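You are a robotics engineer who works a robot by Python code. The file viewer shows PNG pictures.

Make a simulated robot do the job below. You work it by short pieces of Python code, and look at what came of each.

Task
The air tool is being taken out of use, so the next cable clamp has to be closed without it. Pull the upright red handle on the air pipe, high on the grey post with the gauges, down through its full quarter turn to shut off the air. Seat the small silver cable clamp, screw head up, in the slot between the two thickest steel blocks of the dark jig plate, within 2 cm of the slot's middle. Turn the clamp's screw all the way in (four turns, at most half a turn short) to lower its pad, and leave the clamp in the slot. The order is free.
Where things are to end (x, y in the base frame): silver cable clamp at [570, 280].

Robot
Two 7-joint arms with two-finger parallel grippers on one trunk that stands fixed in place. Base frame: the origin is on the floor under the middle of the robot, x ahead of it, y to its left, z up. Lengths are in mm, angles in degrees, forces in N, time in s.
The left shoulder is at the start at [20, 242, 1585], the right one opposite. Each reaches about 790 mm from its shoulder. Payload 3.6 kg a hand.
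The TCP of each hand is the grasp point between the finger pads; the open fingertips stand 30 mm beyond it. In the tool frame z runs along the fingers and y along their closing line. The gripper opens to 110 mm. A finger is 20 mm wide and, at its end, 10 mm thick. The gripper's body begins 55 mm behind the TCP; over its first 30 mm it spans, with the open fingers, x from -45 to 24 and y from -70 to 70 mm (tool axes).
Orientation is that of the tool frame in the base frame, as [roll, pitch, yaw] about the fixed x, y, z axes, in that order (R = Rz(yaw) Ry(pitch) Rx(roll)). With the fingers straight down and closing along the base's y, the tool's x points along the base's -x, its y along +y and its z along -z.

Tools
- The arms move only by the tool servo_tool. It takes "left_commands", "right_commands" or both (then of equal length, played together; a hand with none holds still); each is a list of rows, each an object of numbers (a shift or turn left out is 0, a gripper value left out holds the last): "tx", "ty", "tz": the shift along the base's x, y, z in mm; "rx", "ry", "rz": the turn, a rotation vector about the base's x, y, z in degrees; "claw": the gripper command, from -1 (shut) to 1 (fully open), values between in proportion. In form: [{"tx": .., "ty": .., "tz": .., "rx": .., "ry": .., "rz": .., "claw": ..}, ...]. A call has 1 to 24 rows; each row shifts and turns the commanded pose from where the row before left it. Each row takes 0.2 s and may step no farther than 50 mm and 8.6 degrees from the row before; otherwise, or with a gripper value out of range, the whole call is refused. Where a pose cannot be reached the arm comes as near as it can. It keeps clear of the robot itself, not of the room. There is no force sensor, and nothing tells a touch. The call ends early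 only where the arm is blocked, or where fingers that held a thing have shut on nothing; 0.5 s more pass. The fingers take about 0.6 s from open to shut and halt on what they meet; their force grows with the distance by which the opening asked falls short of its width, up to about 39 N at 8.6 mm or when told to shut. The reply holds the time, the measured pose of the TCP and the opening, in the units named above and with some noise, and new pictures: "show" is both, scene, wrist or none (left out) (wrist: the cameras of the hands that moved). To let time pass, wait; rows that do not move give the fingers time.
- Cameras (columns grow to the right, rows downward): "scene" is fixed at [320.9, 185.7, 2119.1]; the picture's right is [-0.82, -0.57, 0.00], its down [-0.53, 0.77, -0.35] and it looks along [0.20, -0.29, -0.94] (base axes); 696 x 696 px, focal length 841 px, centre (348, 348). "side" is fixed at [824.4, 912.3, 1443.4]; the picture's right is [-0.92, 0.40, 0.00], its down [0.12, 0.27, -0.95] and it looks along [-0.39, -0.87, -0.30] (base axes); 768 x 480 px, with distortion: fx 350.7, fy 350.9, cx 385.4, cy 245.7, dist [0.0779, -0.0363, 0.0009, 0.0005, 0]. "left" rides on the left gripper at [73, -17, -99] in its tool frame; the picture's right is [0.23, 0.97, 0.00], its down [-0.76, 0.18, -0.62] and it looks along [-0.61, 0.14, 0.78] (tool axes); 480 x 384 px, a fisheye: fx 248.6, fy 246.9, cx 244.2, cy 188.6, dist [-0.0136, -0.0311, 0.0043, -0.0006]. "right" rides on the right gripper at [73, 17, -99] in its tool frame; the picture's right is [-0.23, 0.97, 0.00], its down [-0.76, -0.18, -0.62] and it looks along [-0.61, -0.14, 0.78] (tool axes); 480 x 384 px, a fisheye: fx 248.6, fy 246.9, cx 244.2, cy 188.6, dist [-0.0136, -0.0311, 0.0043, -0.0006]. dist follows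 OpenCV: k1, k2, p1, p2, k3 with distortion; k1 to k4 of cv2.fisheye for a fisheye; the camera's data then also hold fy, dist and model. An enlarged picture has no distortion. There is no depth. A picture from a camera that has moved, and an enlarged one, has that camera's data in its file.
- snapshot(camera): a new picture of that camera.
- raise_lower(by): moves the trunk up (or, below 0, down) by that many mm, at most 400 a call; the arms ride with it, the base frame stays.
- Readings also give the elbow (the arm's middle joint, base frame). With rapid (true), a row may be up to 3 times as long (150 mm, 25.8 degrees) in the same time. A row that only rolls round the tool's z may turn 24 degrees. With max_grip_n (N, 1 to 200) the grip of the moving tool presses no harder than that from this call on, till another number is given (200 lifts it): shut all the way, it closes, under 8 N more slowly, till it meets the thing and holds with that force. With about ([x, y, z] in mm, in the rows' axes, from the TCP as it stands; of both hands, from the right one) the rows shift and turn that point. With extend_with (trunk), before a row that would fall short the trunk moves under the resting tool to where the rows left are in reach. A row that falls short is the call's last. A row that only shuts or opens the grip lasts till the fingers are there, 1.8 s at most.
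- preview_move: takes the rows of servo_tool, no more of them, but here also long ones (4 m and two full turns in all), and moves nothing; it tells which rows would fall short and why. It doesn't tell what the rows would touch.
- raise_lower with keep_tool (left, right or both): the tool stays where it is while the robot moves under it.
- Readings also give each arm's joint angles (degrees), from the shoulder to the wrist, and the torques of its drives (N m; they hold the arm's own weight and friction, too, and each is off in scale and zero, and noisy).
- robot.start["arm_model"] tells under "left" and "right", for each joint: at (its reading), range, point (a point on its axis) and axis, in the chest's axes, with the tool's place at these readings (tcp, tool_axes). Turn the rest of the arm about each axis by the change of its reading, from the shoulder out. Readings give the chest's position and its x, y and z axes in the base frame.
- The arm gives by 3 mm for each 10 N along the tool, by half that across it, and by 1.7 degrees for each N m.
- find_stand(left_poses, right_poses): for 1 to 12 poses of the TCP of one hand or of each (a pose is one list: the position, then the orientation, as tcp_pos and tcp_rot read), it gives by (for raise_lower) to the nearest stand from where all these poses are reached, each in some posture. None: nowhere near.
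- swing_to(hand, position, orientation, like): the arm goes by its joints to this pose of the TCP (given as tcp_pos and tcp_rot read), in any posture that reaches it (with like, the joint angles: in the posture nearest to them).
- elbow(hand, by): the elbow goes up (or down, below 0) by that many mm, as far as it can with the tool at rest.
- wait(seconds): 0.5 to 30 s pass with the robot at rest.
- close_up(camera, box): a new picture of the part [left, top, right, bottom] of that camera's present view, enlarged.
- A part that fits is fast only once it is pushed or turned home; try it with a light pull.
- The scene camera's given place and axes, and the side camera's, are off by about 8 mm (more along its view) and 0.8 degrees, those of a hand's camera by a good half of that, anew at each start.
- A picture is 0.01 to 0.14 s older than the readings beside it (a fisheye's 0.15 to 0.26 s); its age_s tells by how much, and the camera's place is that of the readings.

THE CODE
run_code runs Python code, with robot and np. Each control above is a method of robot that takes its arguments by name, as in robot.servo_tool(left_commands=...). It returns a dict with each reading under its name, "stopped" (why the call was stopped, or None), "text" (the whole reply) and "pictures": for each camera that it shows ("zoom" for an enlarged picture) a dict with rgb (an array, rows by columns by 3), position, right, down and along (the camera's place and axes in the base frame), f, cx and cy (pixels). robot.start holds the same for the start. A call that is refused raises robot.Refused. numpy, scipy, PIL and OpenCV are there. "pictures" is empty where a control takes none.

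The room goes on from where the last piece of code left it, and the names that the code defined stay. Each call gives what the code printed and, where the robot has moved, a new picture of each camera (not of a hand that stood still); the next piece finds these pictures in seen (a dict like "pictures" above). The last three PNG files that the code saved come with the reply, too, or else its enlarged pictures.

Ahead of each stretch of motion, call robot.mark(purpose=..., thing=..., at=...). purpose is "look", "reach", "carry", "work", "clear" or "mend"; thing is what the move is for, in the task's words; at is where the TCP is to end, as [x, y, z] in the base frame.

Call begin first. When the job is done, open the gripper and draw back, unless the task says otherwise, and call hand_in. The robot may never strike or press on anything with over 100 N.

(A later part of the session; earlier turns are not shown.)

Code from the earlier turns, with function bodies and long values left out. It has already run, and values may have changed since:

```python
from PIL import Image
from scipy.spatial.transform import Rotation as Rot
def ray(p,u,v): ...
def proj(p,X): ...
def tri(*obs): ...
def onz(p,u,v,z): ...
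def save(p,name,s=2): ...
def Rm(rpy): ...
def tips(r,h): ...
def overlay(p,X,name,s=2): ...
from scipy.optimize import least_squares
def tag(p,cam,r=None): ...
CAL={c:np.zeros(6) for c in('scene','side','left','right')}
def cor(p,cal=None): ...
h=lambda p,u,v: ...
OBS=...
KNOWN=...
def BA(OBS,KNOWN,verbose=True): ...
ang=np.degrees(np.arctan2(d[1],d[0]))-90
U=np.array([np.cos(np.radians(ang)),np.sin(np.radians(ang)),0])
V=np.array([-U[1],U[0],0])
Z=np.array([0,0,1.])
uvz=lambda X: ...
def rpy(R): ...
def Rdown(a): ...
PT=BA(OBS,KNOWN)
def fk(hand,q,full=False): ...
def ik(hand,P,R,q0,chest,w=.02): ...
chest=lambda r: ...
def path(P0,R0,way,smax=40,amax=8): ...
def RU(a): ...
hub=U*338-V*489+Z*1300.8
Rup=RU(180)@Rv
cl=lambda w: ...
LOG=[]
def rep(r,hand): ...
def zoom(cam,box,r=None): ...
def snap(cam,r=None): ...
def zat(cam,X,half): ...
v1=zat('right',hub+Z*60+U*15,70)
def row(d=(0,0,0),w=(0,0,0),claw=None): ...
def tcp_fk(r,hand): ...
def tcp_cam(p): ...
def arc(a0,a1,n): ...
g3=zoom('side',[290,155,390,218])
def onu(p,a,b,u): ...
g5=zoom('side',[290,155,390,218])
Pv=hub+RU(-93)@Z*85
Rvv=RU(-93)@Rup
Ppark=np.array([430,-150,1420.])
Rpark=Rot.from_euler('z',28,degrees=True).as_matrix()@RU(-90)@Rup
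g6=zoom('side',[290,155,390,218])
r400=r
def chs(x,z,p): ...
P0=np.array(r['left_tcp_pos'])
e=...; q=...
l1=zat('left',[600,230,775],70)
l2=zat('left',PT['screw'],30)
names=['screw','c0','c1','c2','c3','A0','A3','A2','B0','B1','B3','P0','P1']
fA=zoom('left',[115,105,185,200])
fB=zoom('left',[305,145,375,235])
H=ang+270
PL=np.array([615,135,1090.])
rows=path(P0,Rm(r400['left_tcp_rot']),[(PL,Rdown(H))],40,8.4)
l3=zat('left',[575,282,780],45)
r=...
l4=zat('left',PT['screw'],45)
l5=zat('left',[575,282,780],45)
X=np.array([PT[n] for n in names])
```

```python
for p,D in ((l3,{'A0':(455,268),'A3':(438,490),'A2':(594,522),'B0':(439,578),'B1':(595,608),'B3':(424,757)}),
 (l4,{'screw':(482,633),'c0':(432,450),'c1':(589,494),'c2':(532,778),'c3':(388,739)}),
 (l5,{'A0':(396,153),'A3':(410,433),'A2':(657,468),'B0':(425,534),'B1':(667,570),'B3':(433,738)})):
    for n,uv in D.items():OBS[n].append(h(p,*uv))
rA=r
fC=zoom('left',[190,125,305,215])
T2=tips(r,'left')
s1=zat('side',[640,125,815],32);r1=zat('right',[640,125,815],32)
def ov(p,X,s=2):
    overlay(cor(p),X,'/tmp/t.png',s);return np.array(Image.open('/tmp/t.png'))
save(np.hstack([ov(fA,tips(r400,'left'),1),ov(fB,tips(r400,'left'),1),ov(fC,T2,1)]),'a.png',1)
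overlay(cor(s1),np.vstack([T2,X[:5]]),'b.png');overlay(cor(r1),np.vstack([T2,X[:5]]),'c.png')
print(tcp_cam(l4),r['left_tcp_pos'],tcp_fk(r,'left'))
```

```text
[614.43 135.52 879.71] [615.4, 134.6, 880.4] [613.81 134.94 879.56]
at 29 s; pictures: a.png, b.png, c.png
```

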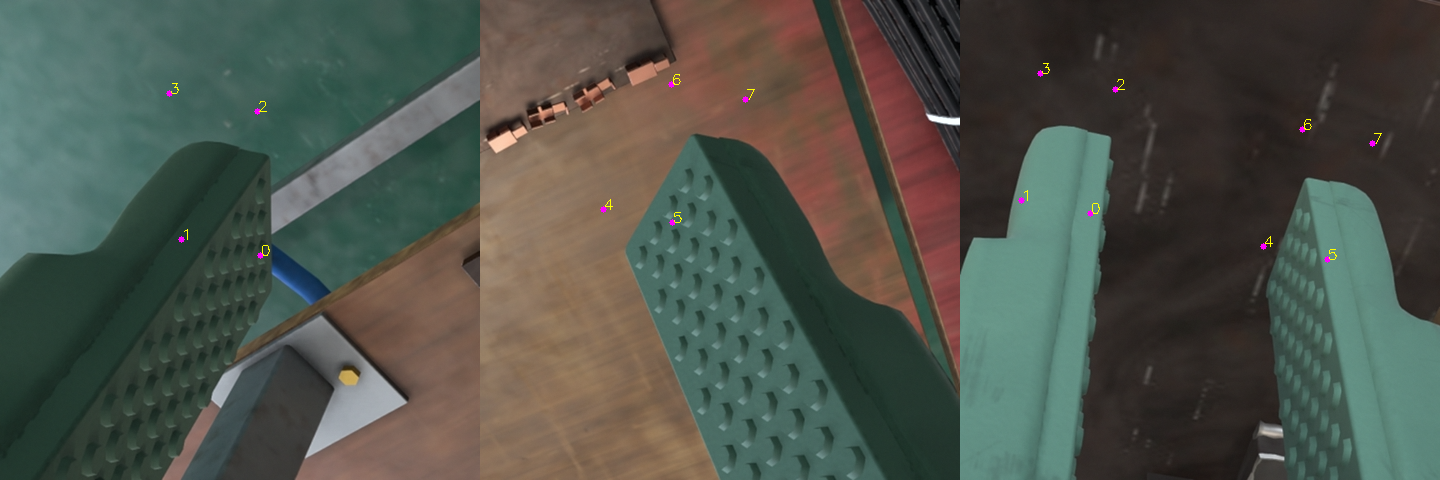

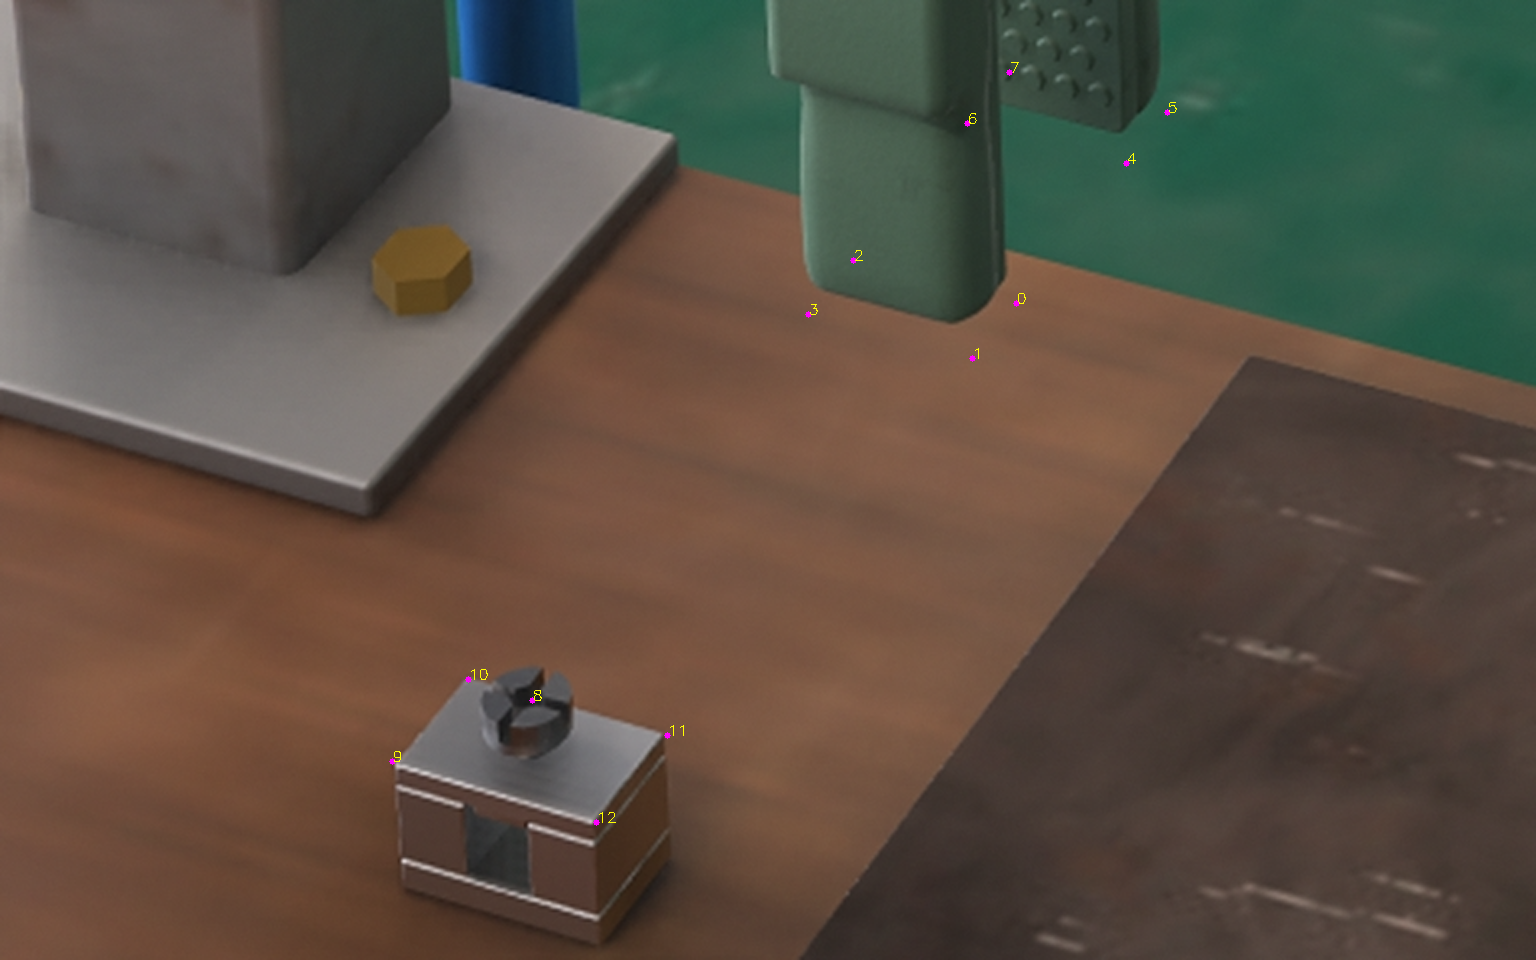

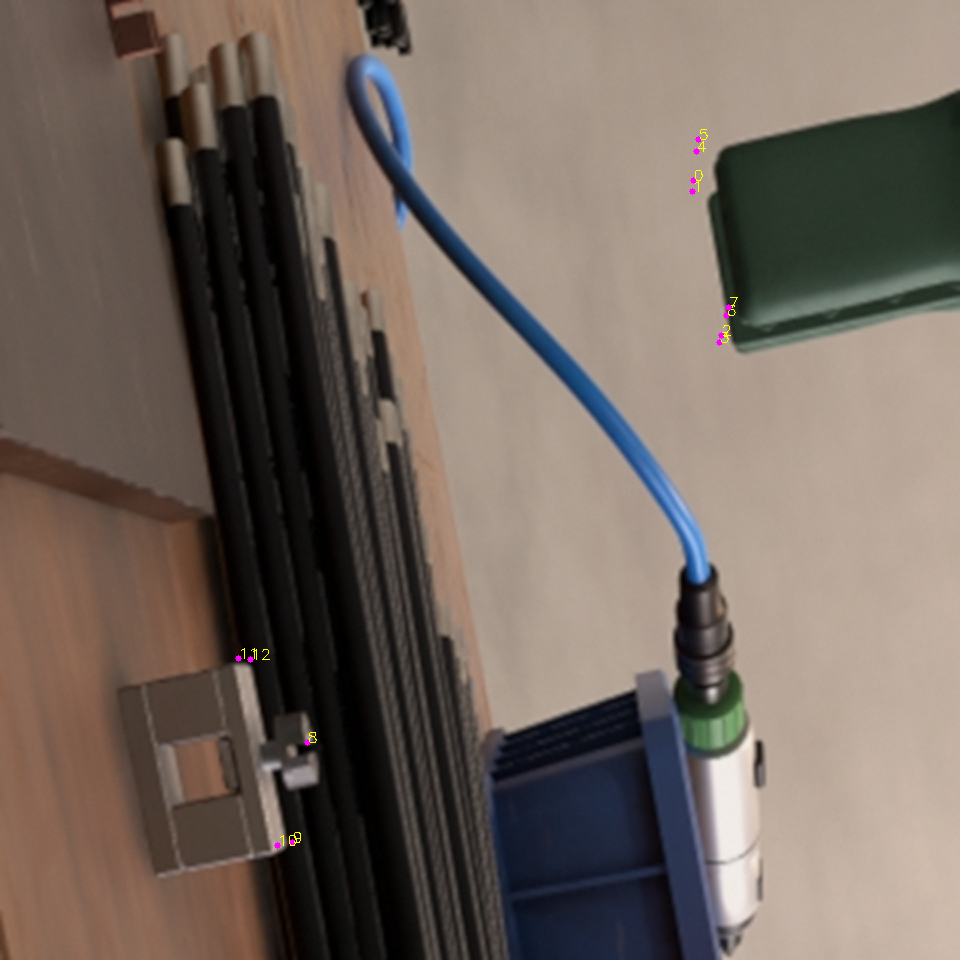

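```python
def ftip(p,w,sx,sy):return tcp_cam(p)+p['Rt']@[sx*9.8,sy*(w/2+.7),30]
KN=[(X_,o,1.2) for X_,o in KNOWN]
FT=[((fA,269,154),110,1,-1),((fB,213,134),110,1,1),((fB,145,251),110,-1,1),((fC,150,137),26.1,1,-1),((fC,347,178),26.1,1,1),((fC,308,287),26.1,-1,1),
 (h(v1,153,486),46.3,1,-1),(h(v1,218,650),46.3,-1,-1),(h(v1,662,379),46.3,1,1)]
KN+=[(ftip(l4,26.1,-1,1),h(s1,1121,133),.8),(ftip(l4,26.1,-1,-1),h(s1,1007,274),.8),(ftip(l4,26.1,-1,-1),h(r1,708,198),.8),(ftip(l4,26.1,1,-1),h(r1,738,350),.8)]
for n,uv in {'screw':(312,748),'c1':(274,853),'c2':(236,664)}.items():OBS[n].append(h(r1,*uv))
OBS['lev'].append(h(v1,510,869))
def BA2(verbose=True):
    cams=list(CAL);names=list(OBS);keys={}
    def pre(o):
        k=keys.setdefault(tuple(o[0]['position']),len(keys)) if o[0]['cam'] in('left','right') else -1
        return (o[0],k)+ray(*o)
    O={n:[pre(o) for o in OBS[n]] for n in names};Kn=[(X,pre(o),s) for X,o,s in KN]+[(ftip(o[0],w,a,b),(o[0],-1)+ray(*o),.35) for o,w,a,b in FT]
    X0=np.concatenate([np.concatenate([CAL[c] for c in cams])]+[tri(*[(cor(p),u,v) for p,u,v in OBS[n]])[0] for n in names]+[np.zeros(6*len(keys))]);n0=24+3*len(names)
    def f(x,show=False):
        cal={c:x[6*i:6*i+6] for i,c in enumerate(cams)};Rc={c:Rot.from_rotvec(np.radians(cal[c][3:])).as_matrix() for c in cams};nu=x[n0:].reshape(-1,6);r=list((nu/[.6,.6,.6,.08,.08,.08]).ravel())
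        def e(X,o):
            p,k,P,d=o;Rt=p['Rt'];P=P+Rt@cal[p['cam']][:3];d=Rt@Rc[p['cam']]@Rt.T@d
            if k>=0:P=P+nu[k,:3];d=d+np.cross(np.radians(nu[k,3:]),d)
            v=X-P;return v-d*(v@d)/(d@d),np.linalg.norm(v)
        for c in cams:
            s=(7,.6) if c in('scene','side') else (3,.35)
            r+=list(cal[c][:3]/s[0])+list(cal[c][3:]/s[1])
        for i,n in enumerate(names):
            X=x[24+3*i:27+3*i];es=[e(X,o) for o in O[n]]
            for a,D in es:r+=list(a/(.2+D*.0004))
            if show:print(n,X,uvz(X),[round(float(np.linalg.norm(a)),1) for a,D in es])
        for X,o,s in Kn:
            a,D=e(X,o);r+=list(a/s)
            if show:print('k',np.linalg.norm(a).round(1),end=' ')
        if show:print(nu)
        return np.array(r)
    s=least_squares(f,X0,loss='soft_l1',max_nfev=15)
    for i,c in enumerate(cams):CAL[c]=s.x[6*i:6*i+6]
    if verbose:f(s.x,True);print(CAL)
    return {n:s.x[24+3*i:27+3*i] for i,n in enumerate(names)}
PT=BA2()
```

```text
screw [664.38 113.32 786.66] [ 551.04 -388.08  786.66] [0.0, 0.4, 0.6, 1.1, 0.4, 1.6, 0.0]
c0 [678.94 109.69 780.61] [ 558.8  -400.91  780.61] [0.0, 0.7, 1.0, 1.0, 0.5, 1.8]
c1 [668.24  98.96 779.67] [ 543.65 -400.98  779.67] [0.1, 0.2, 0.6, 0.4, 0.3, 1.8, 0.3]
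c2 [650.11 117.07 779.61] [ 543.56 -375.35  779.61] [0.1, 0.1, 0.2, 0.2, 0.1, 1.3, 0.4]
c3 [661.01 127.75 779.98] [ 558.82 -375.46  779.98] [0.1, 0.3, 0.1, 0.4, 0.3, 1.3]
A0 [620.69 256.87 783.4 ] [ 621.27 -255.48  783.4 ] [0.9, 0.5, 1.2, 2.0, 0.1, 0.1]
A3 [591.09 286.58 784.16] [ 621.23 -213.54  784.16] [0.4, 0.5, 1.2, 0.8, 0.2, 0.1]
A2 [570.6  266.14 783.23] [ 592.28 -213.58  783.23] [1.0, 0.1, 0.5, 0.8, 0.4, 0.2]
B0 [577.24 299.23 783.28] [ 620.31 -194.8   783.28] [0.4, 0.1, 0.7, 0.3, 0.1, 0.2]
B1 [556.38 278.16 782.76] [ 590.68 -195.03  782.76] [1.2, 0.4, 0.5, 0.2, 0.3, 0.1]
B3 [548.81 327.87 783.77] [ 620.36 -154.44  783.77] [0.4, 0.2, 1.3, 0.0, 0.1, 0.2]
P0 [695.37 198.83 768.93] [ 633.3  -349.29  768.93] [0.7, 0.5, 1.1, 1.6]
P1 [564.27  69.58 769.41] [ 449.2  -348.51  769.41] [0.4, 0.7, 0.4, 1.0]
P2 [353.13 281.21 770.64] [448.69 -49.56 770.64] [0.2, 0.0, 0.1]
P3 [483.44 411.21 770.23] [632.76 -49.25 770.23] [0.3, 0.4, 0.5]
F0 [668.64  45.54 766.2 ] [ 506.27 -439.14  766.2 ] [0.3, 0.7, 0.9, 0.1, 0.2]
F1 [616.72  -6.12 766.68] [ 433.02 -439.17  766.68] [0.6, 0.3, 0.0]
bolt [653.67  11.79 772.48] [ 471.86 -452.52  772.48] [0.4, 0.4, 0.5]
htop [ 595.    -97.54 1409.34] [ 353.17 -488.69 1409.34] [0.2, 0.4]
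post0 [ 668.54    2.41 1420.24] [ 475.78 -469.66 1420.24] [0.6, 0.5]
post1 [ 641.09  -24.28 1419.14] [ 437.5  -469.22 1419.14] [0.3, 0.2]
post2 [ 694.32  -24.5  1420.03] [ 475.09 -506.91 1420.03] [0.4, 0.6]
hex [ 609.86  -58.77 1330.52] [ 391.04 -471.67 1330.52] [0.1, 0.1, 0.1]
hexb [ 610.2   -58.55 1270.77] [ 391.44 -471.75 1270.77] [0.2, 0.2, 0.1]
hex2 [ 626.29  -54.34 1330.49] [ 405.82 -480.11 1330.49] [0.3, 0.1, 0.1]
lev [ 594.42  -86.14 1290.62] [ 360.8  -480.19 1290.62] [0.2, 0.1, 0.2, 0.1]
k 0.6 k 0.3 k 0.4 k 0.4 k 0.2 k 4.0 k 4.4 k 3.3 k 3.7 k 0.3 k 0.3 k 0.1 k 0.5 k 0.4 k 0.4 k 0.4 k 0.4 k 0.6 [[ 0.29  0.11 -0.09  0.17  0.18 -0.1 ]
 [ 0.12 -0.31  0.36  0.   -0.12 -0.03]
 [ 0.18 -0.18  0.18 -0.08 -0.02 -0.06]
 [-0.33 -0.01  1.42  0.08 -0.14  0.11]
 [-0.09  0.14  0.01 -0.02 -0.03  0.04]
 [-0.45 -0.35 -0.04 -0.1   0.    0.06]
 [ 0.01  0.12  0.1   0.02 -0.    0.01]]
{'scene': array([ 1.77, -3.67, -3.33, -0.14,  1.05,  0.46]), 'side': array([ 6.19,  0.47, -2.21, -0.16,  0.05,  0.17]), 'left': array([ 2.78, -1.87,  9.03, -0.  , -0.55, -0.06]), 'right': array([ 2.83,  1.84,  0.01, -0.31, -0.06, -0.3 ])}
at 29 s; pictures: none, as the robot has not moved
```

```python
def setL(L):
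    global ftip,KN
    ftip=lambda p,w,sx,sy:tcp_cam(p)+p['Rt']@[sx*9.8,sy*(w/2+.7),L]
    KN=[(X_+Z*(30-L),o,1.2) for X_,o in KNOWN]+[(ftip(l4,26.1,-1,1),h(s1,1121,133),.8),(ftip(l4,26.1,-1,-1),h(s1,1007,274),.8),(ftip(l4,26.1,-1,-1),h(r1,708,198),.8),(ftip(l4,26.1,1,-1),h(r1,738,350),.8)]
setL(26.5);PT=BA2()
print(uvz(tri(h(cor(s1),1007,274),h(cor(r1),708,198))[0]),uvz(ftip(l4,26.1,-1,-1)))
```

```text
screw [664.34 113.48 786.55] [ 551.11 -387.93  786.55] [0.2, 0.4, 0.8, 1.3, 0.5, 0.6, 0.2]
c0 [679.19 110.07 780.37] [ 559.25 -400.82  780.37] [0.6, 0.4, 1.2, 0.9, 0.5, 0.9]
c1 [668.38  99.23 779.58] [ 543.94 -400.88  779.58] [0.5, 0.2, 0.8, 0.0, 0.2, 0.9, 0.2]
c2 [650.14 117.32 779.6 ] [ 543.75 -375.2   779.6 ] [0.3, 0.1, 0.4, 0.3, 0.1, 0.3, 0.3]
c3 [661.   128.05 779.79] [ 559.03 -375.24  779.79] [0.2, 0.1, 0.5, 0.2, 0.1, 0.2]
A0 [620.88 256.58 782.55] [ 621.2  -255.81  782.55] [0.6, 0.3, 1.3, 1.7, 0.1, 0.1]
A3 [591.24 286.47 783.34] [ 621.25 -213.72  783.34] [0.7, 0.1, 1.0, 0.5, 0.2, 0.2]
A2 [570.68 265.99 782.55] [ 592.23 -213.74  782.55] [1.2, 0.3, 0.5, 0.7, 0.3, 0.2]
B0 [577.37 299.08 782.7 ] [ 620.31 -195.    782.7 ] [0.2, 0.4, 0.7, 0.5, 0.2, 0.4]
B1 [556.47 278.09 782.05] [ 590.69 -195.14  782.05] [1.3, 0.2, 0.5, 0.4, 0.3, 0.1]
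B3 [548.92 327.76 783.06] [ 620.35 -154.6   783.06] [0.3, 0.6, 1.2, 0.3, 0.2, 0.3]
P0 [695.19 198.66 769.19] [ 633.05 -349.28  769.19] [0.8, 0.2, 1.0, 1.9]
P1 [564.16  69.3  769.96] [ 448.93 -348.63  769.96] [0.5, 0.6, 0.3, 1.4]
P2 [352.99 280.34 770.61] [447.98 -50.08 770.61] [0.7, 0.8, 0.7]
P3 [483.2  410.43 770.02] [632.04 -49.64 770.02] [0.7, 0.4, 1.0]
F0 [667.7   45.89 766.21] [ 505.85 -438.23  766.21] [0.7, 0.3, 1.5, 0.6, 0.2]
F1 [616.    -5.83 766.54] [ 432.72 -438.46  766.54] [0.7, 0.5, 0.6]
bolt [652.89  11.99 772.24] [ 471.45 -451.83  772.24] [0.4, 0.3, 1.0]
htop [ 594.89  -97.5  1409.19] [ 353.11 -488.58 1409.19] [0.2, 0.4]
post0 [ 668.48    2.4  1420.09] [ 475.74 -469.62 1420.09] [0.7, 0.5]
post1 [ 641.07  -24.29 1419.08] [ 437.48 -469.23 1419.08] [0.4, 0.1]
post2 [ 694.19  -24.5  1419.89] [ 475.   -506.83 1419.89] [0.4, 0.6]
hex [ 609.64  -58.62 1330.15] [ 390.99 -471.41 1330.15] [0.3, 0.3, 0.0]
hexb [ 609.95  -58.42 1270.36] [ 391.35 -471.48 1270.36] [0.4, 0.2, 0.2]
hex2 [ 626.04  -54.14 1330.15] [ 405.78 -479.8  1330.15] [0.3, 0.3, 0.1]
lev [ 594.22  -86.04 1290.21] [ 360.72 -479.98 1290.21] [0.3, 0.3, 0.4, 0.3]
k 1.4 k 3.6 k 3.3 k 3.7 k 3.4 k 1.3 k 1.6 k 1.6 k 1.7 k 1.5 k 1.1 k 1.2 k 0.7 k 0.6 k 0.9 k 1.0 k 1.2 k 1.1 [[-0.02  0.   -0.05 -0.01  0.26  0.02]
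 [-0.02 -0.01 -0.06  0.03  0.01 -0.01]
 [-0.02 -0.05 -0.01 -0.08  0.08 -0.11]
 [ 0.26 -0.33  0.25 -0.02 -0.08  0.06]
 [-0.05  0.04  0.04  0.03 -0.05  0.21]
 [ 0.03 -0.07 -0.04 -0.22 -0.07  0.  ]
 [ 0.02  0.05  0.05  0.07 -0.04  0.  ]]
{'scene': array([ 1.78, -3.65, -3.36, -0.14,  1.06,  0.44]), 'side': array([ 6.23,  0.47, -2.23, -0.15,  0.05,  0.16]), 'left': array([ 2.69, -1.72,  8.33, -0.17, -0.63,  0.08]), 'right': array([ 2.61,  1.75, -0.07, -0.27, -0.18, -0.29])}
[ 541.47 -330.64  851.9 ] [ 545.08 -327.32  853.25]
at 29 s; pictures: none, as the robot has not moved
```

```python
setL(30);PT=BA2(False)
Pc=(tcp_cam(l4)*2+np.array(rA['left_tcp_pos']))/3
d=np.array([664.4,113.4,820])-Pc
robot.mark(purpose='reach',thing='silver cable clamp',at=[664,113,808])
r=robot.servo_tool(left_commands=[row(d*[.3,.3,.2]),row(d*[.4,.4,.3]),row(d*[.25,.25,.3]),row(d*[.05,.05,.2])]);rep(r,'left')
def views(Xc,hl=45,hs=20,hr=18):
    a=zoom('left',[245-hl,150-hl,245+hl,150+hl]);b=zat('side',Xc,hs);c=zat('right',Xc,hr)
    save(a,'a.png');save(b,'b.png',1.5);save(c,'c.png');return a,b,c
l6,s6,r6=views(PT['screw']);print(tcp_cam(l6))
```

```text
None t 30.2 pos [665.  111.1 819.3] uvz [ 549.91 -390.09  819.3 ] rot [-179.9, 0.1, -45.0] w 26.1 
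  q [122.9, 19.3, -98.1, 71.5, -114.1, 107.3, -27.9] tq [17.41, -0.85, 6.42, -1.73, -0.04, -0.04, -0.05] chest [142.4, 0.1, 973.6]
[663.36 112.04 820.2 ]
at 30 s; pictures: scene, left, side, a.png, b.png, c.png
```

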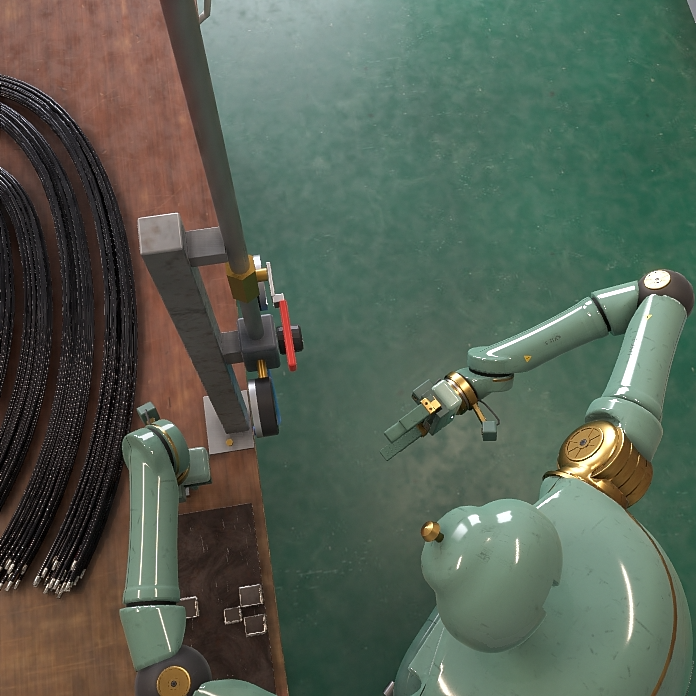

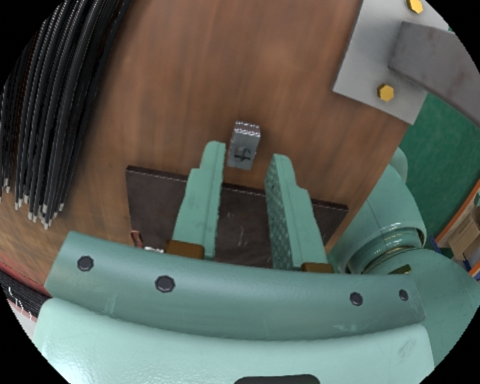

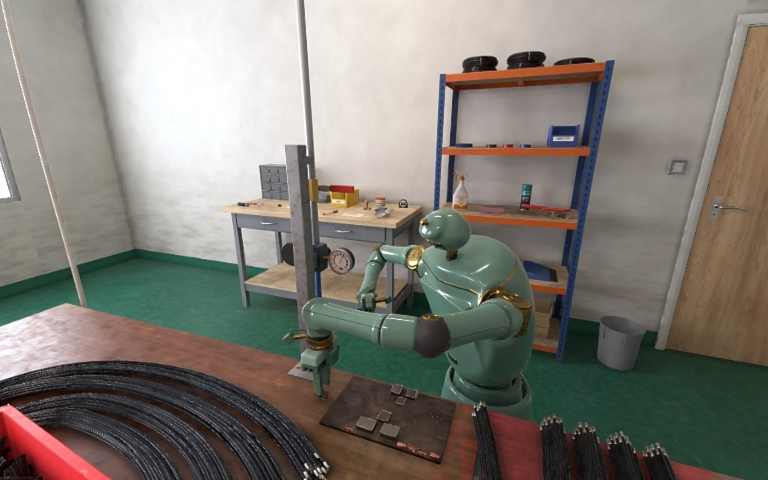

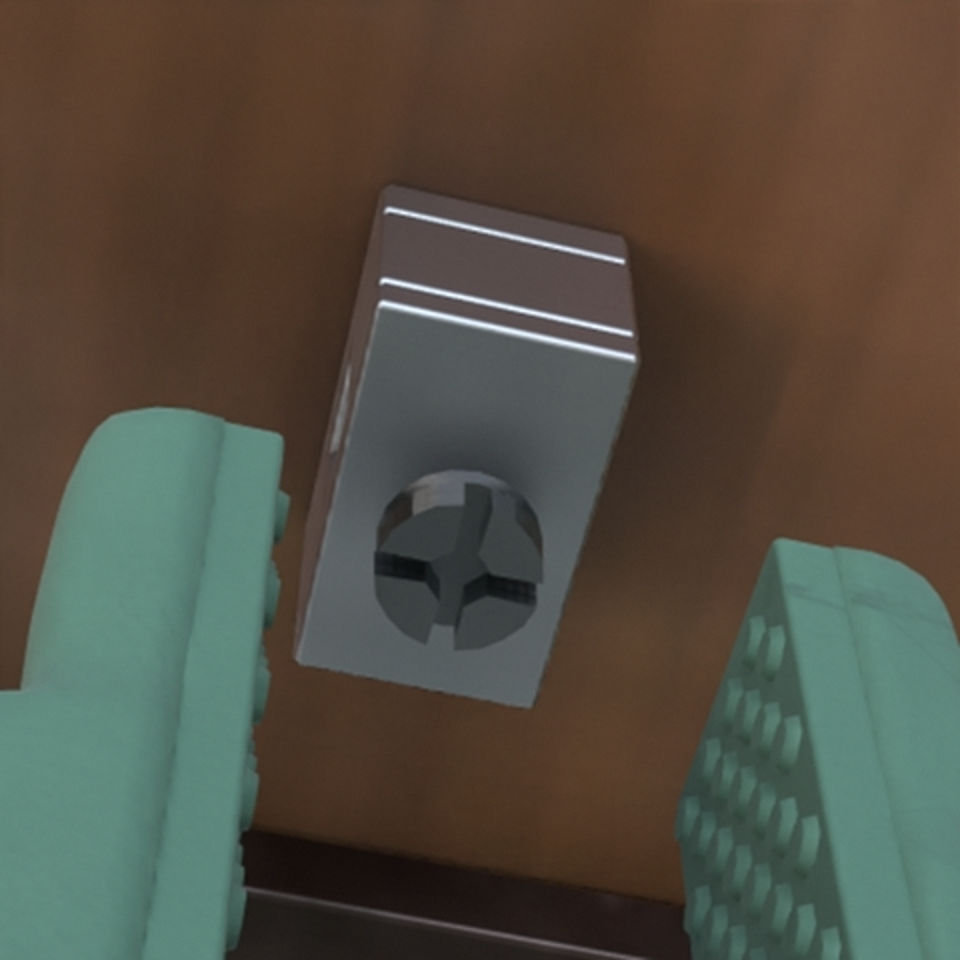

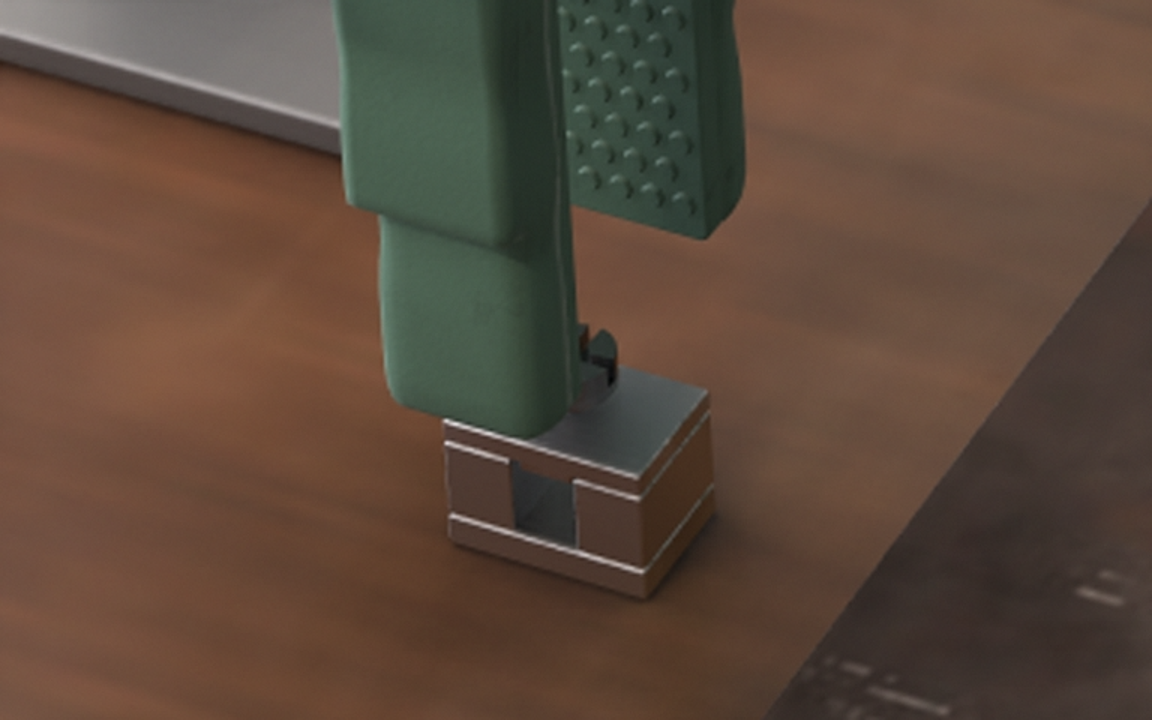

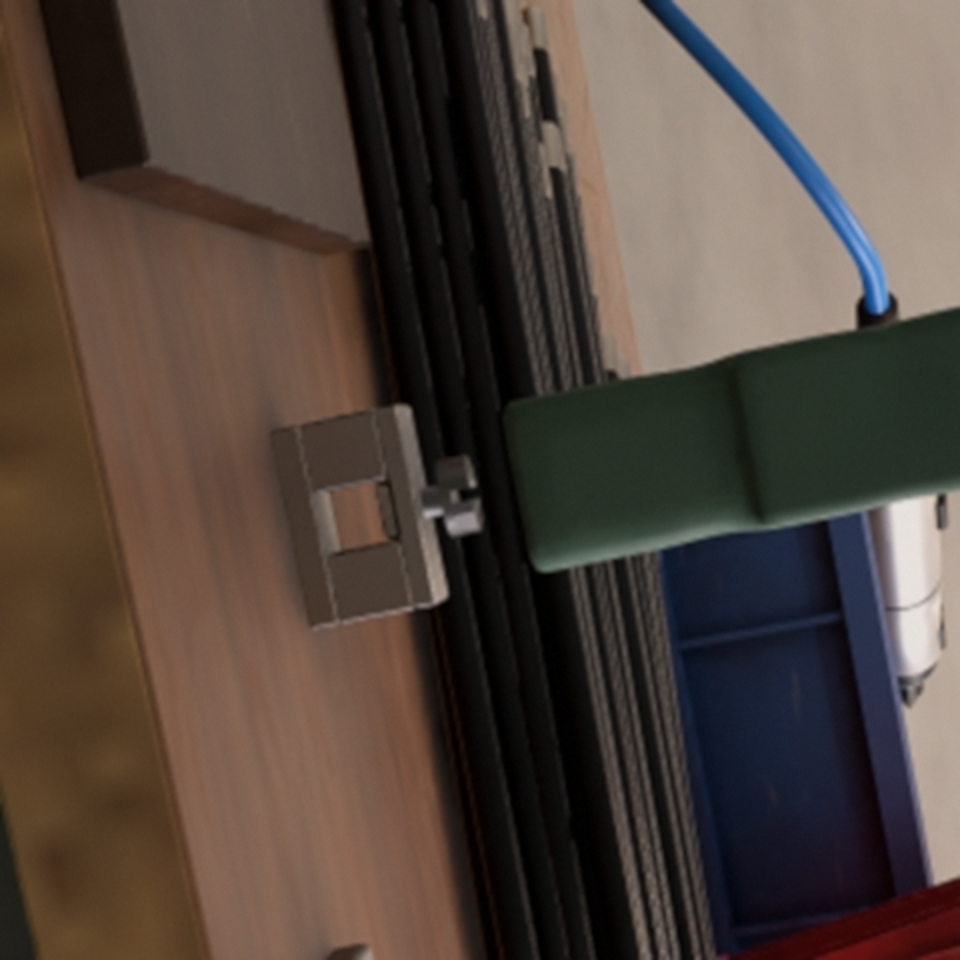

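```python
def tool_pt(p,u,v,z):
    o,d=ray(cor(p),u,v);o=p['Rt'].T@(o-tcp_cam(p));d=p['Rt'].T@d;return o+d*(z-o[2])/d[2]
for nm,uv,u in [('ftipA',(503,404),536),('ftipB',(533,575),530),('head top',(476,492),551),('head top near',(471,492),546),('head bot',(441,500),546),('c2',(394,406),543.6),('c1',(436,604),543.6),('bot2',(273,430),543.6),('bot1',(312,628),543.6),('plate top',(147,163),449),('plate bot',(78,179),449)]:
    print(nm,uvz(onu(r6,uv[0]/2,uv[1]/2,u)))
for uv in[(284,436),(775,538),(677,815)]:print('tip',tool_pt(l6,uv[0]/2,uv[1]/2,30))
for z in(35,36,37):print(z,tool_pt(l6,457/2,577/2,z),[tool_pt(l6,a/2,b/2,z+7) for a,b in[(377,303),(638,359),(532,709),(298,664)]])
print('side',uvz(onz(cor(s6),706/1.5,240/1.5,793)),uvz(onz(cor(s6),709/1.5,391/1.5,779.6)),uvz(onz(cor(s6),639/1.5,477/1.5,779.6)))
```

```text
ftipA [ 536.   -379.    793.21]
ftipB [ 530.   -400.48  793.16]
head top [ 551.   -389.05  786.25]
head top near [ 546.   -388.9   786.08]
head bot [ 546.   -389.11  782.04]
c2 [ 543.6  -376.23  778.79]
c1 [ 543.6  -401.99  778.93]
bot2 [ 543.6  -375.99  762.77]
bot1 [ 543.6  -401.78  762.37]
plate top [ 449.   -349.65  769.55]
plate bot [ 449.   -349.69  762.23]
tip [ 10.03 -14.04  30.  ]
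tip [ 9.92 13.66 30.  ]
tip [-9.89 13.68 30.  ]
35 [ 0.45 -2.32 35.  ] [array([13.01, -9.9 , 42.  ]), array([12.98,  5.58, 42.  ]), array([-12.36,   5.51,  42.  ]), array([-12.34,  -9.78,  42.  ])]
36 [-0.16 -2.19 36.  ] [array([12.53, -9.83, 43.  ]), array([12.5 ,  5.76, 43.  ]), array([-13.03,   5.69,  43.  ]), array([-13.01,  -9.71,  43.  ])]
37 [-0.76 -2.05 37.  ] [array([12.05, -9.76, 44.  ]), array([12.02,  5.95, 44.  ]), array([-13.7 ,   5.88,  44.  ]), array([-13.68,  -9.64,  44.  ])]
side [ 536.08 -379.79  793.  ] [ 544.04 -375.49  779.6 ] [ 559.26 -375.67  779.6 ]
at 30 s; pictures: none, as the robot has not moved
```

```python
r=robot.servo_tool(left_commands=[row(U*1.9+V*.75-Z*8),row(-Z*4.7),row(),row(claw=-1)],max_grip_n=30);rep(r,'left')
l7,s7,r7=views(PT['screw']);print(tcp_cam(l7))
```

```text
None t 32.3 pos [664.7 113.7 806.7] uvz [ 551.53 -388.03  806.7 ] rot [-179.9, 0.1, -45.0] w 9.0 
  q [121.6, 19.7, -98.2, 71.6, -114.5, 105.9, -27.5] tq [16.75, -0.35, 5.92, -1.03, 0.04, -0.01, 0.03] chest [142.2, 0.1, 973.6]
[665.46 115.94 806.8 ]
at 32 s; pictures: scene, left, side, a.png, b.png, c.png
```

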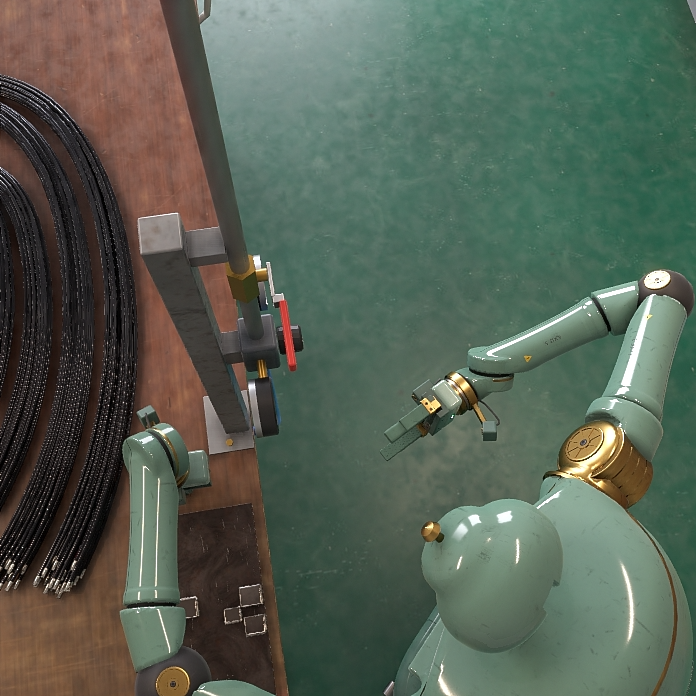

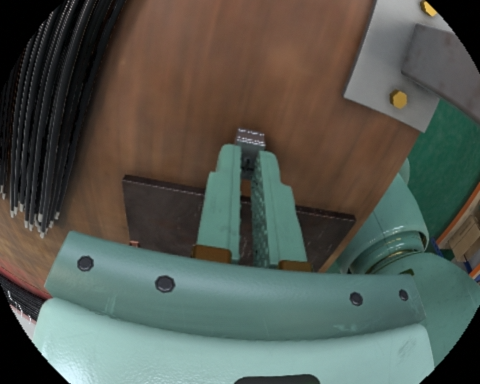

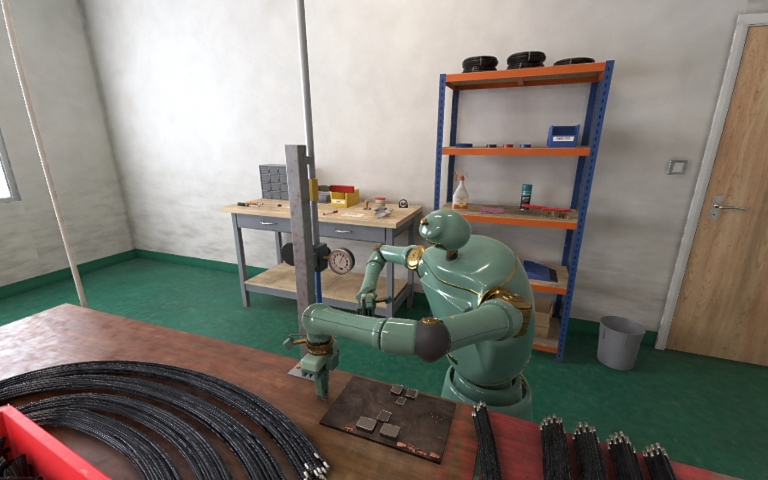

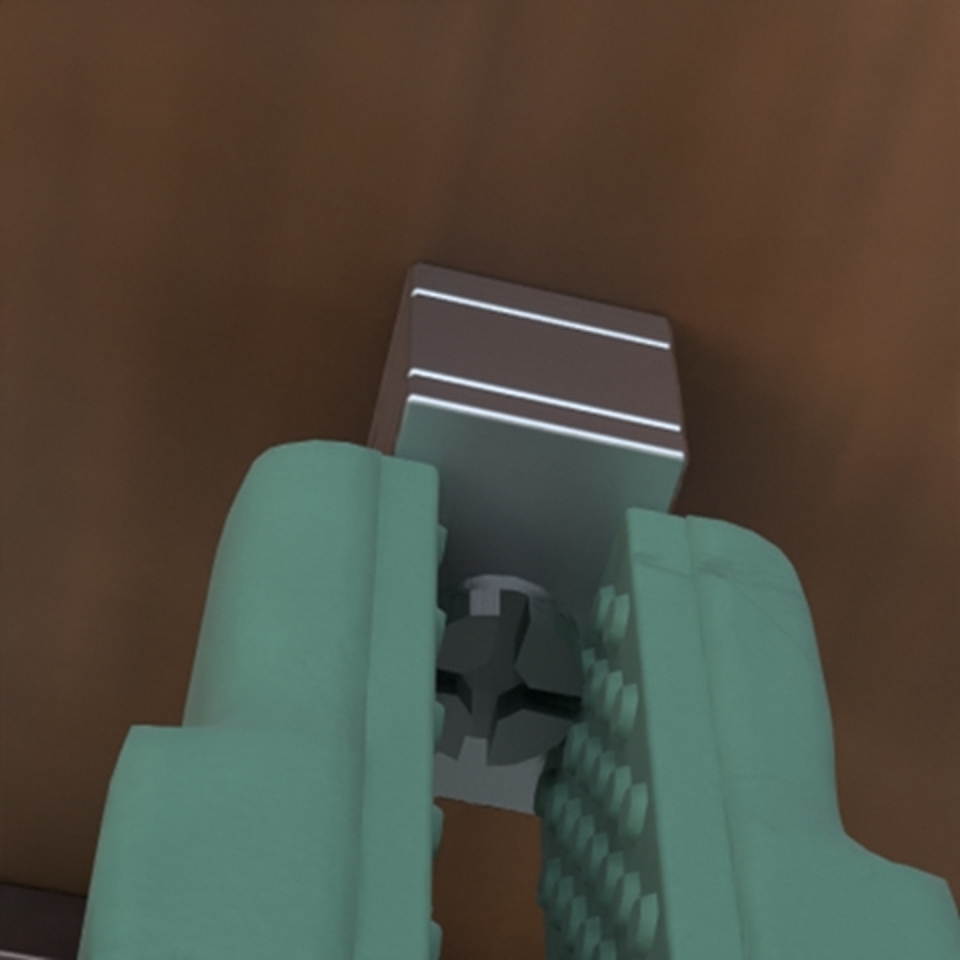

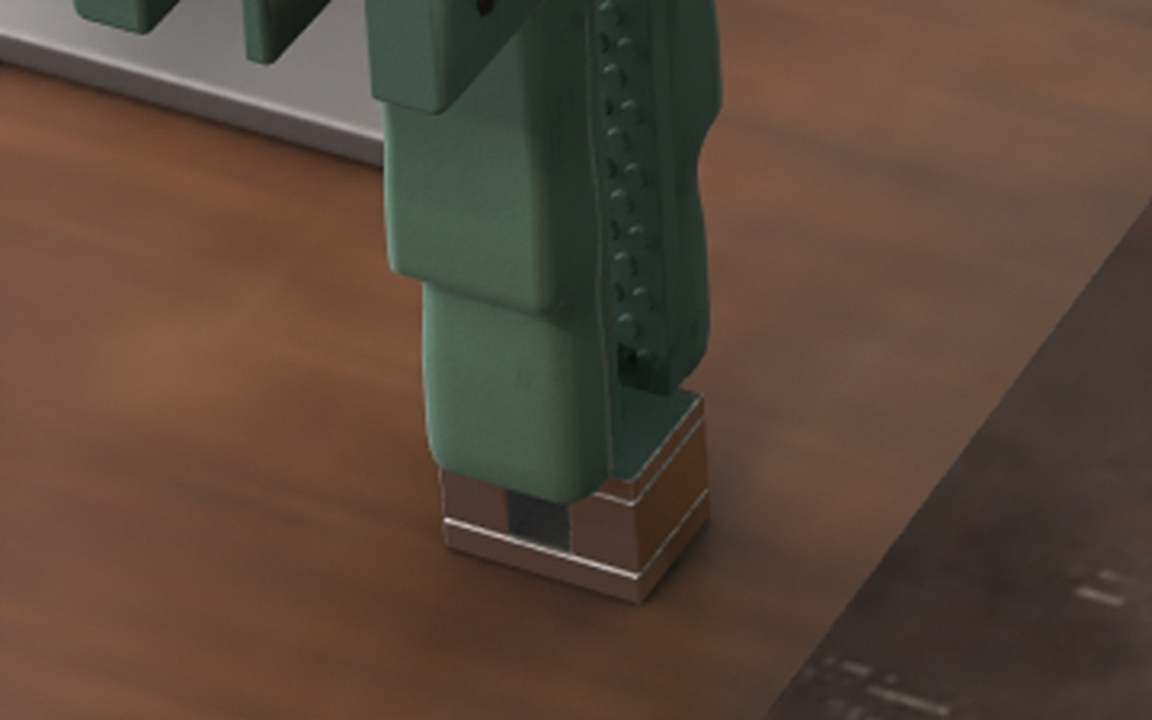

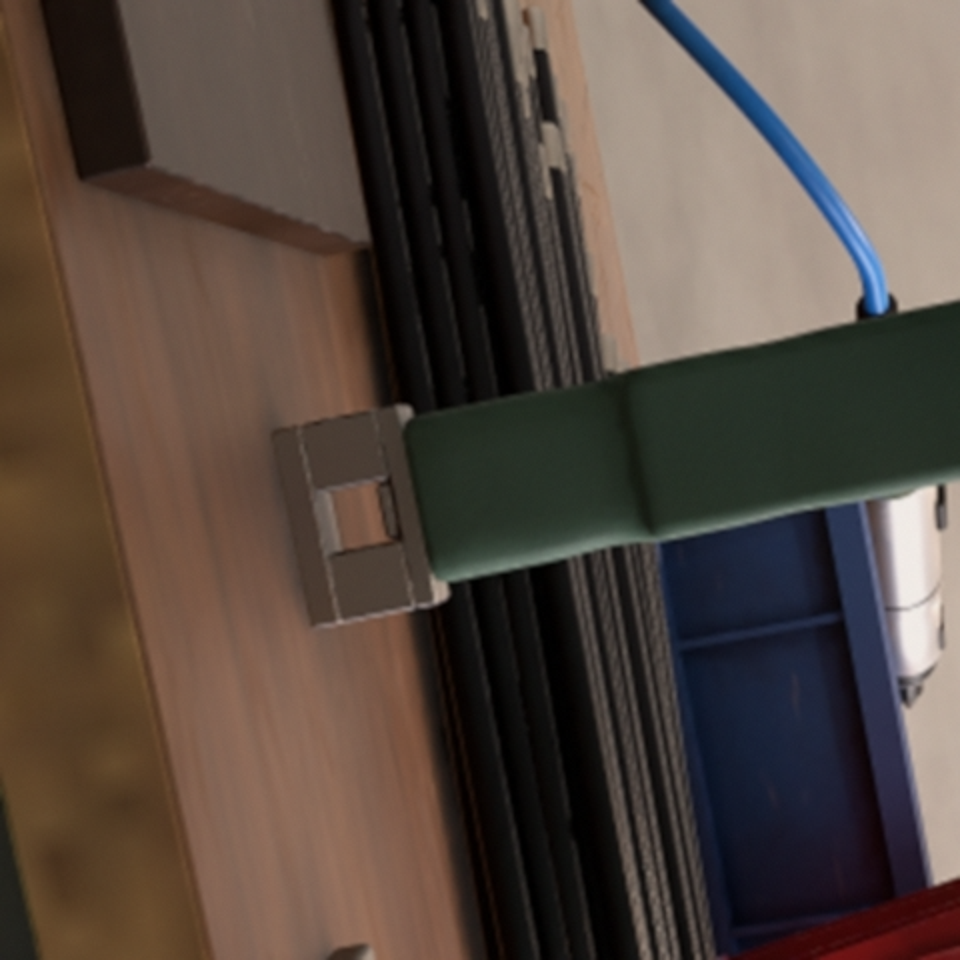

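```python
SL=U*606.2-V*204.4
robot.mark(purpose='carry',thing='silver cable clamp',at=[float(SL[0]),float(SL[1]),814.5])
D=U*(606.2-552)+V*(388.1-204.4)
n=14;t=np.linspace(0,1,n+1);s=3*t**2-2*t**3;sa=.7*t+.3*s
zs=np.interp(t,[0,.15,.3,.7,1],[20,38,45,45,30])
rows=[row(Z*7),row(Z*13)]+[row(D*(s[i+1]-s[i])+Z*(zs[i+1]-zs[i]),Z*90*(sa[i+1]-sa[i])) for i in range(n)]+[row(-Z*5)]
r=robot.servo_tool(left_commands=rows);rep(r,'left')
l8,s8,r8=views(SL+Z*790,55);print(tcp_cam(l8))
```

```text
None t 36.2 pos [573.4 284.4 831.6] uvz [ 607.14 -202.61  831.6 ] rot [-179.7, 0.1, 44.8] w 9.0 
  q [121.7, 54.6, -90.9, 103.3, -123.0, 116.7, 54.6] tq [14.14, -1.26, 6.8, -0.82, 0.0, -0.11, -0.08] chest [142.4, 0.2, 973.5]
[572.49 284.55 831.54]
at 36 s; pictures: scene, left, side, a.png, b.png, c.png
```

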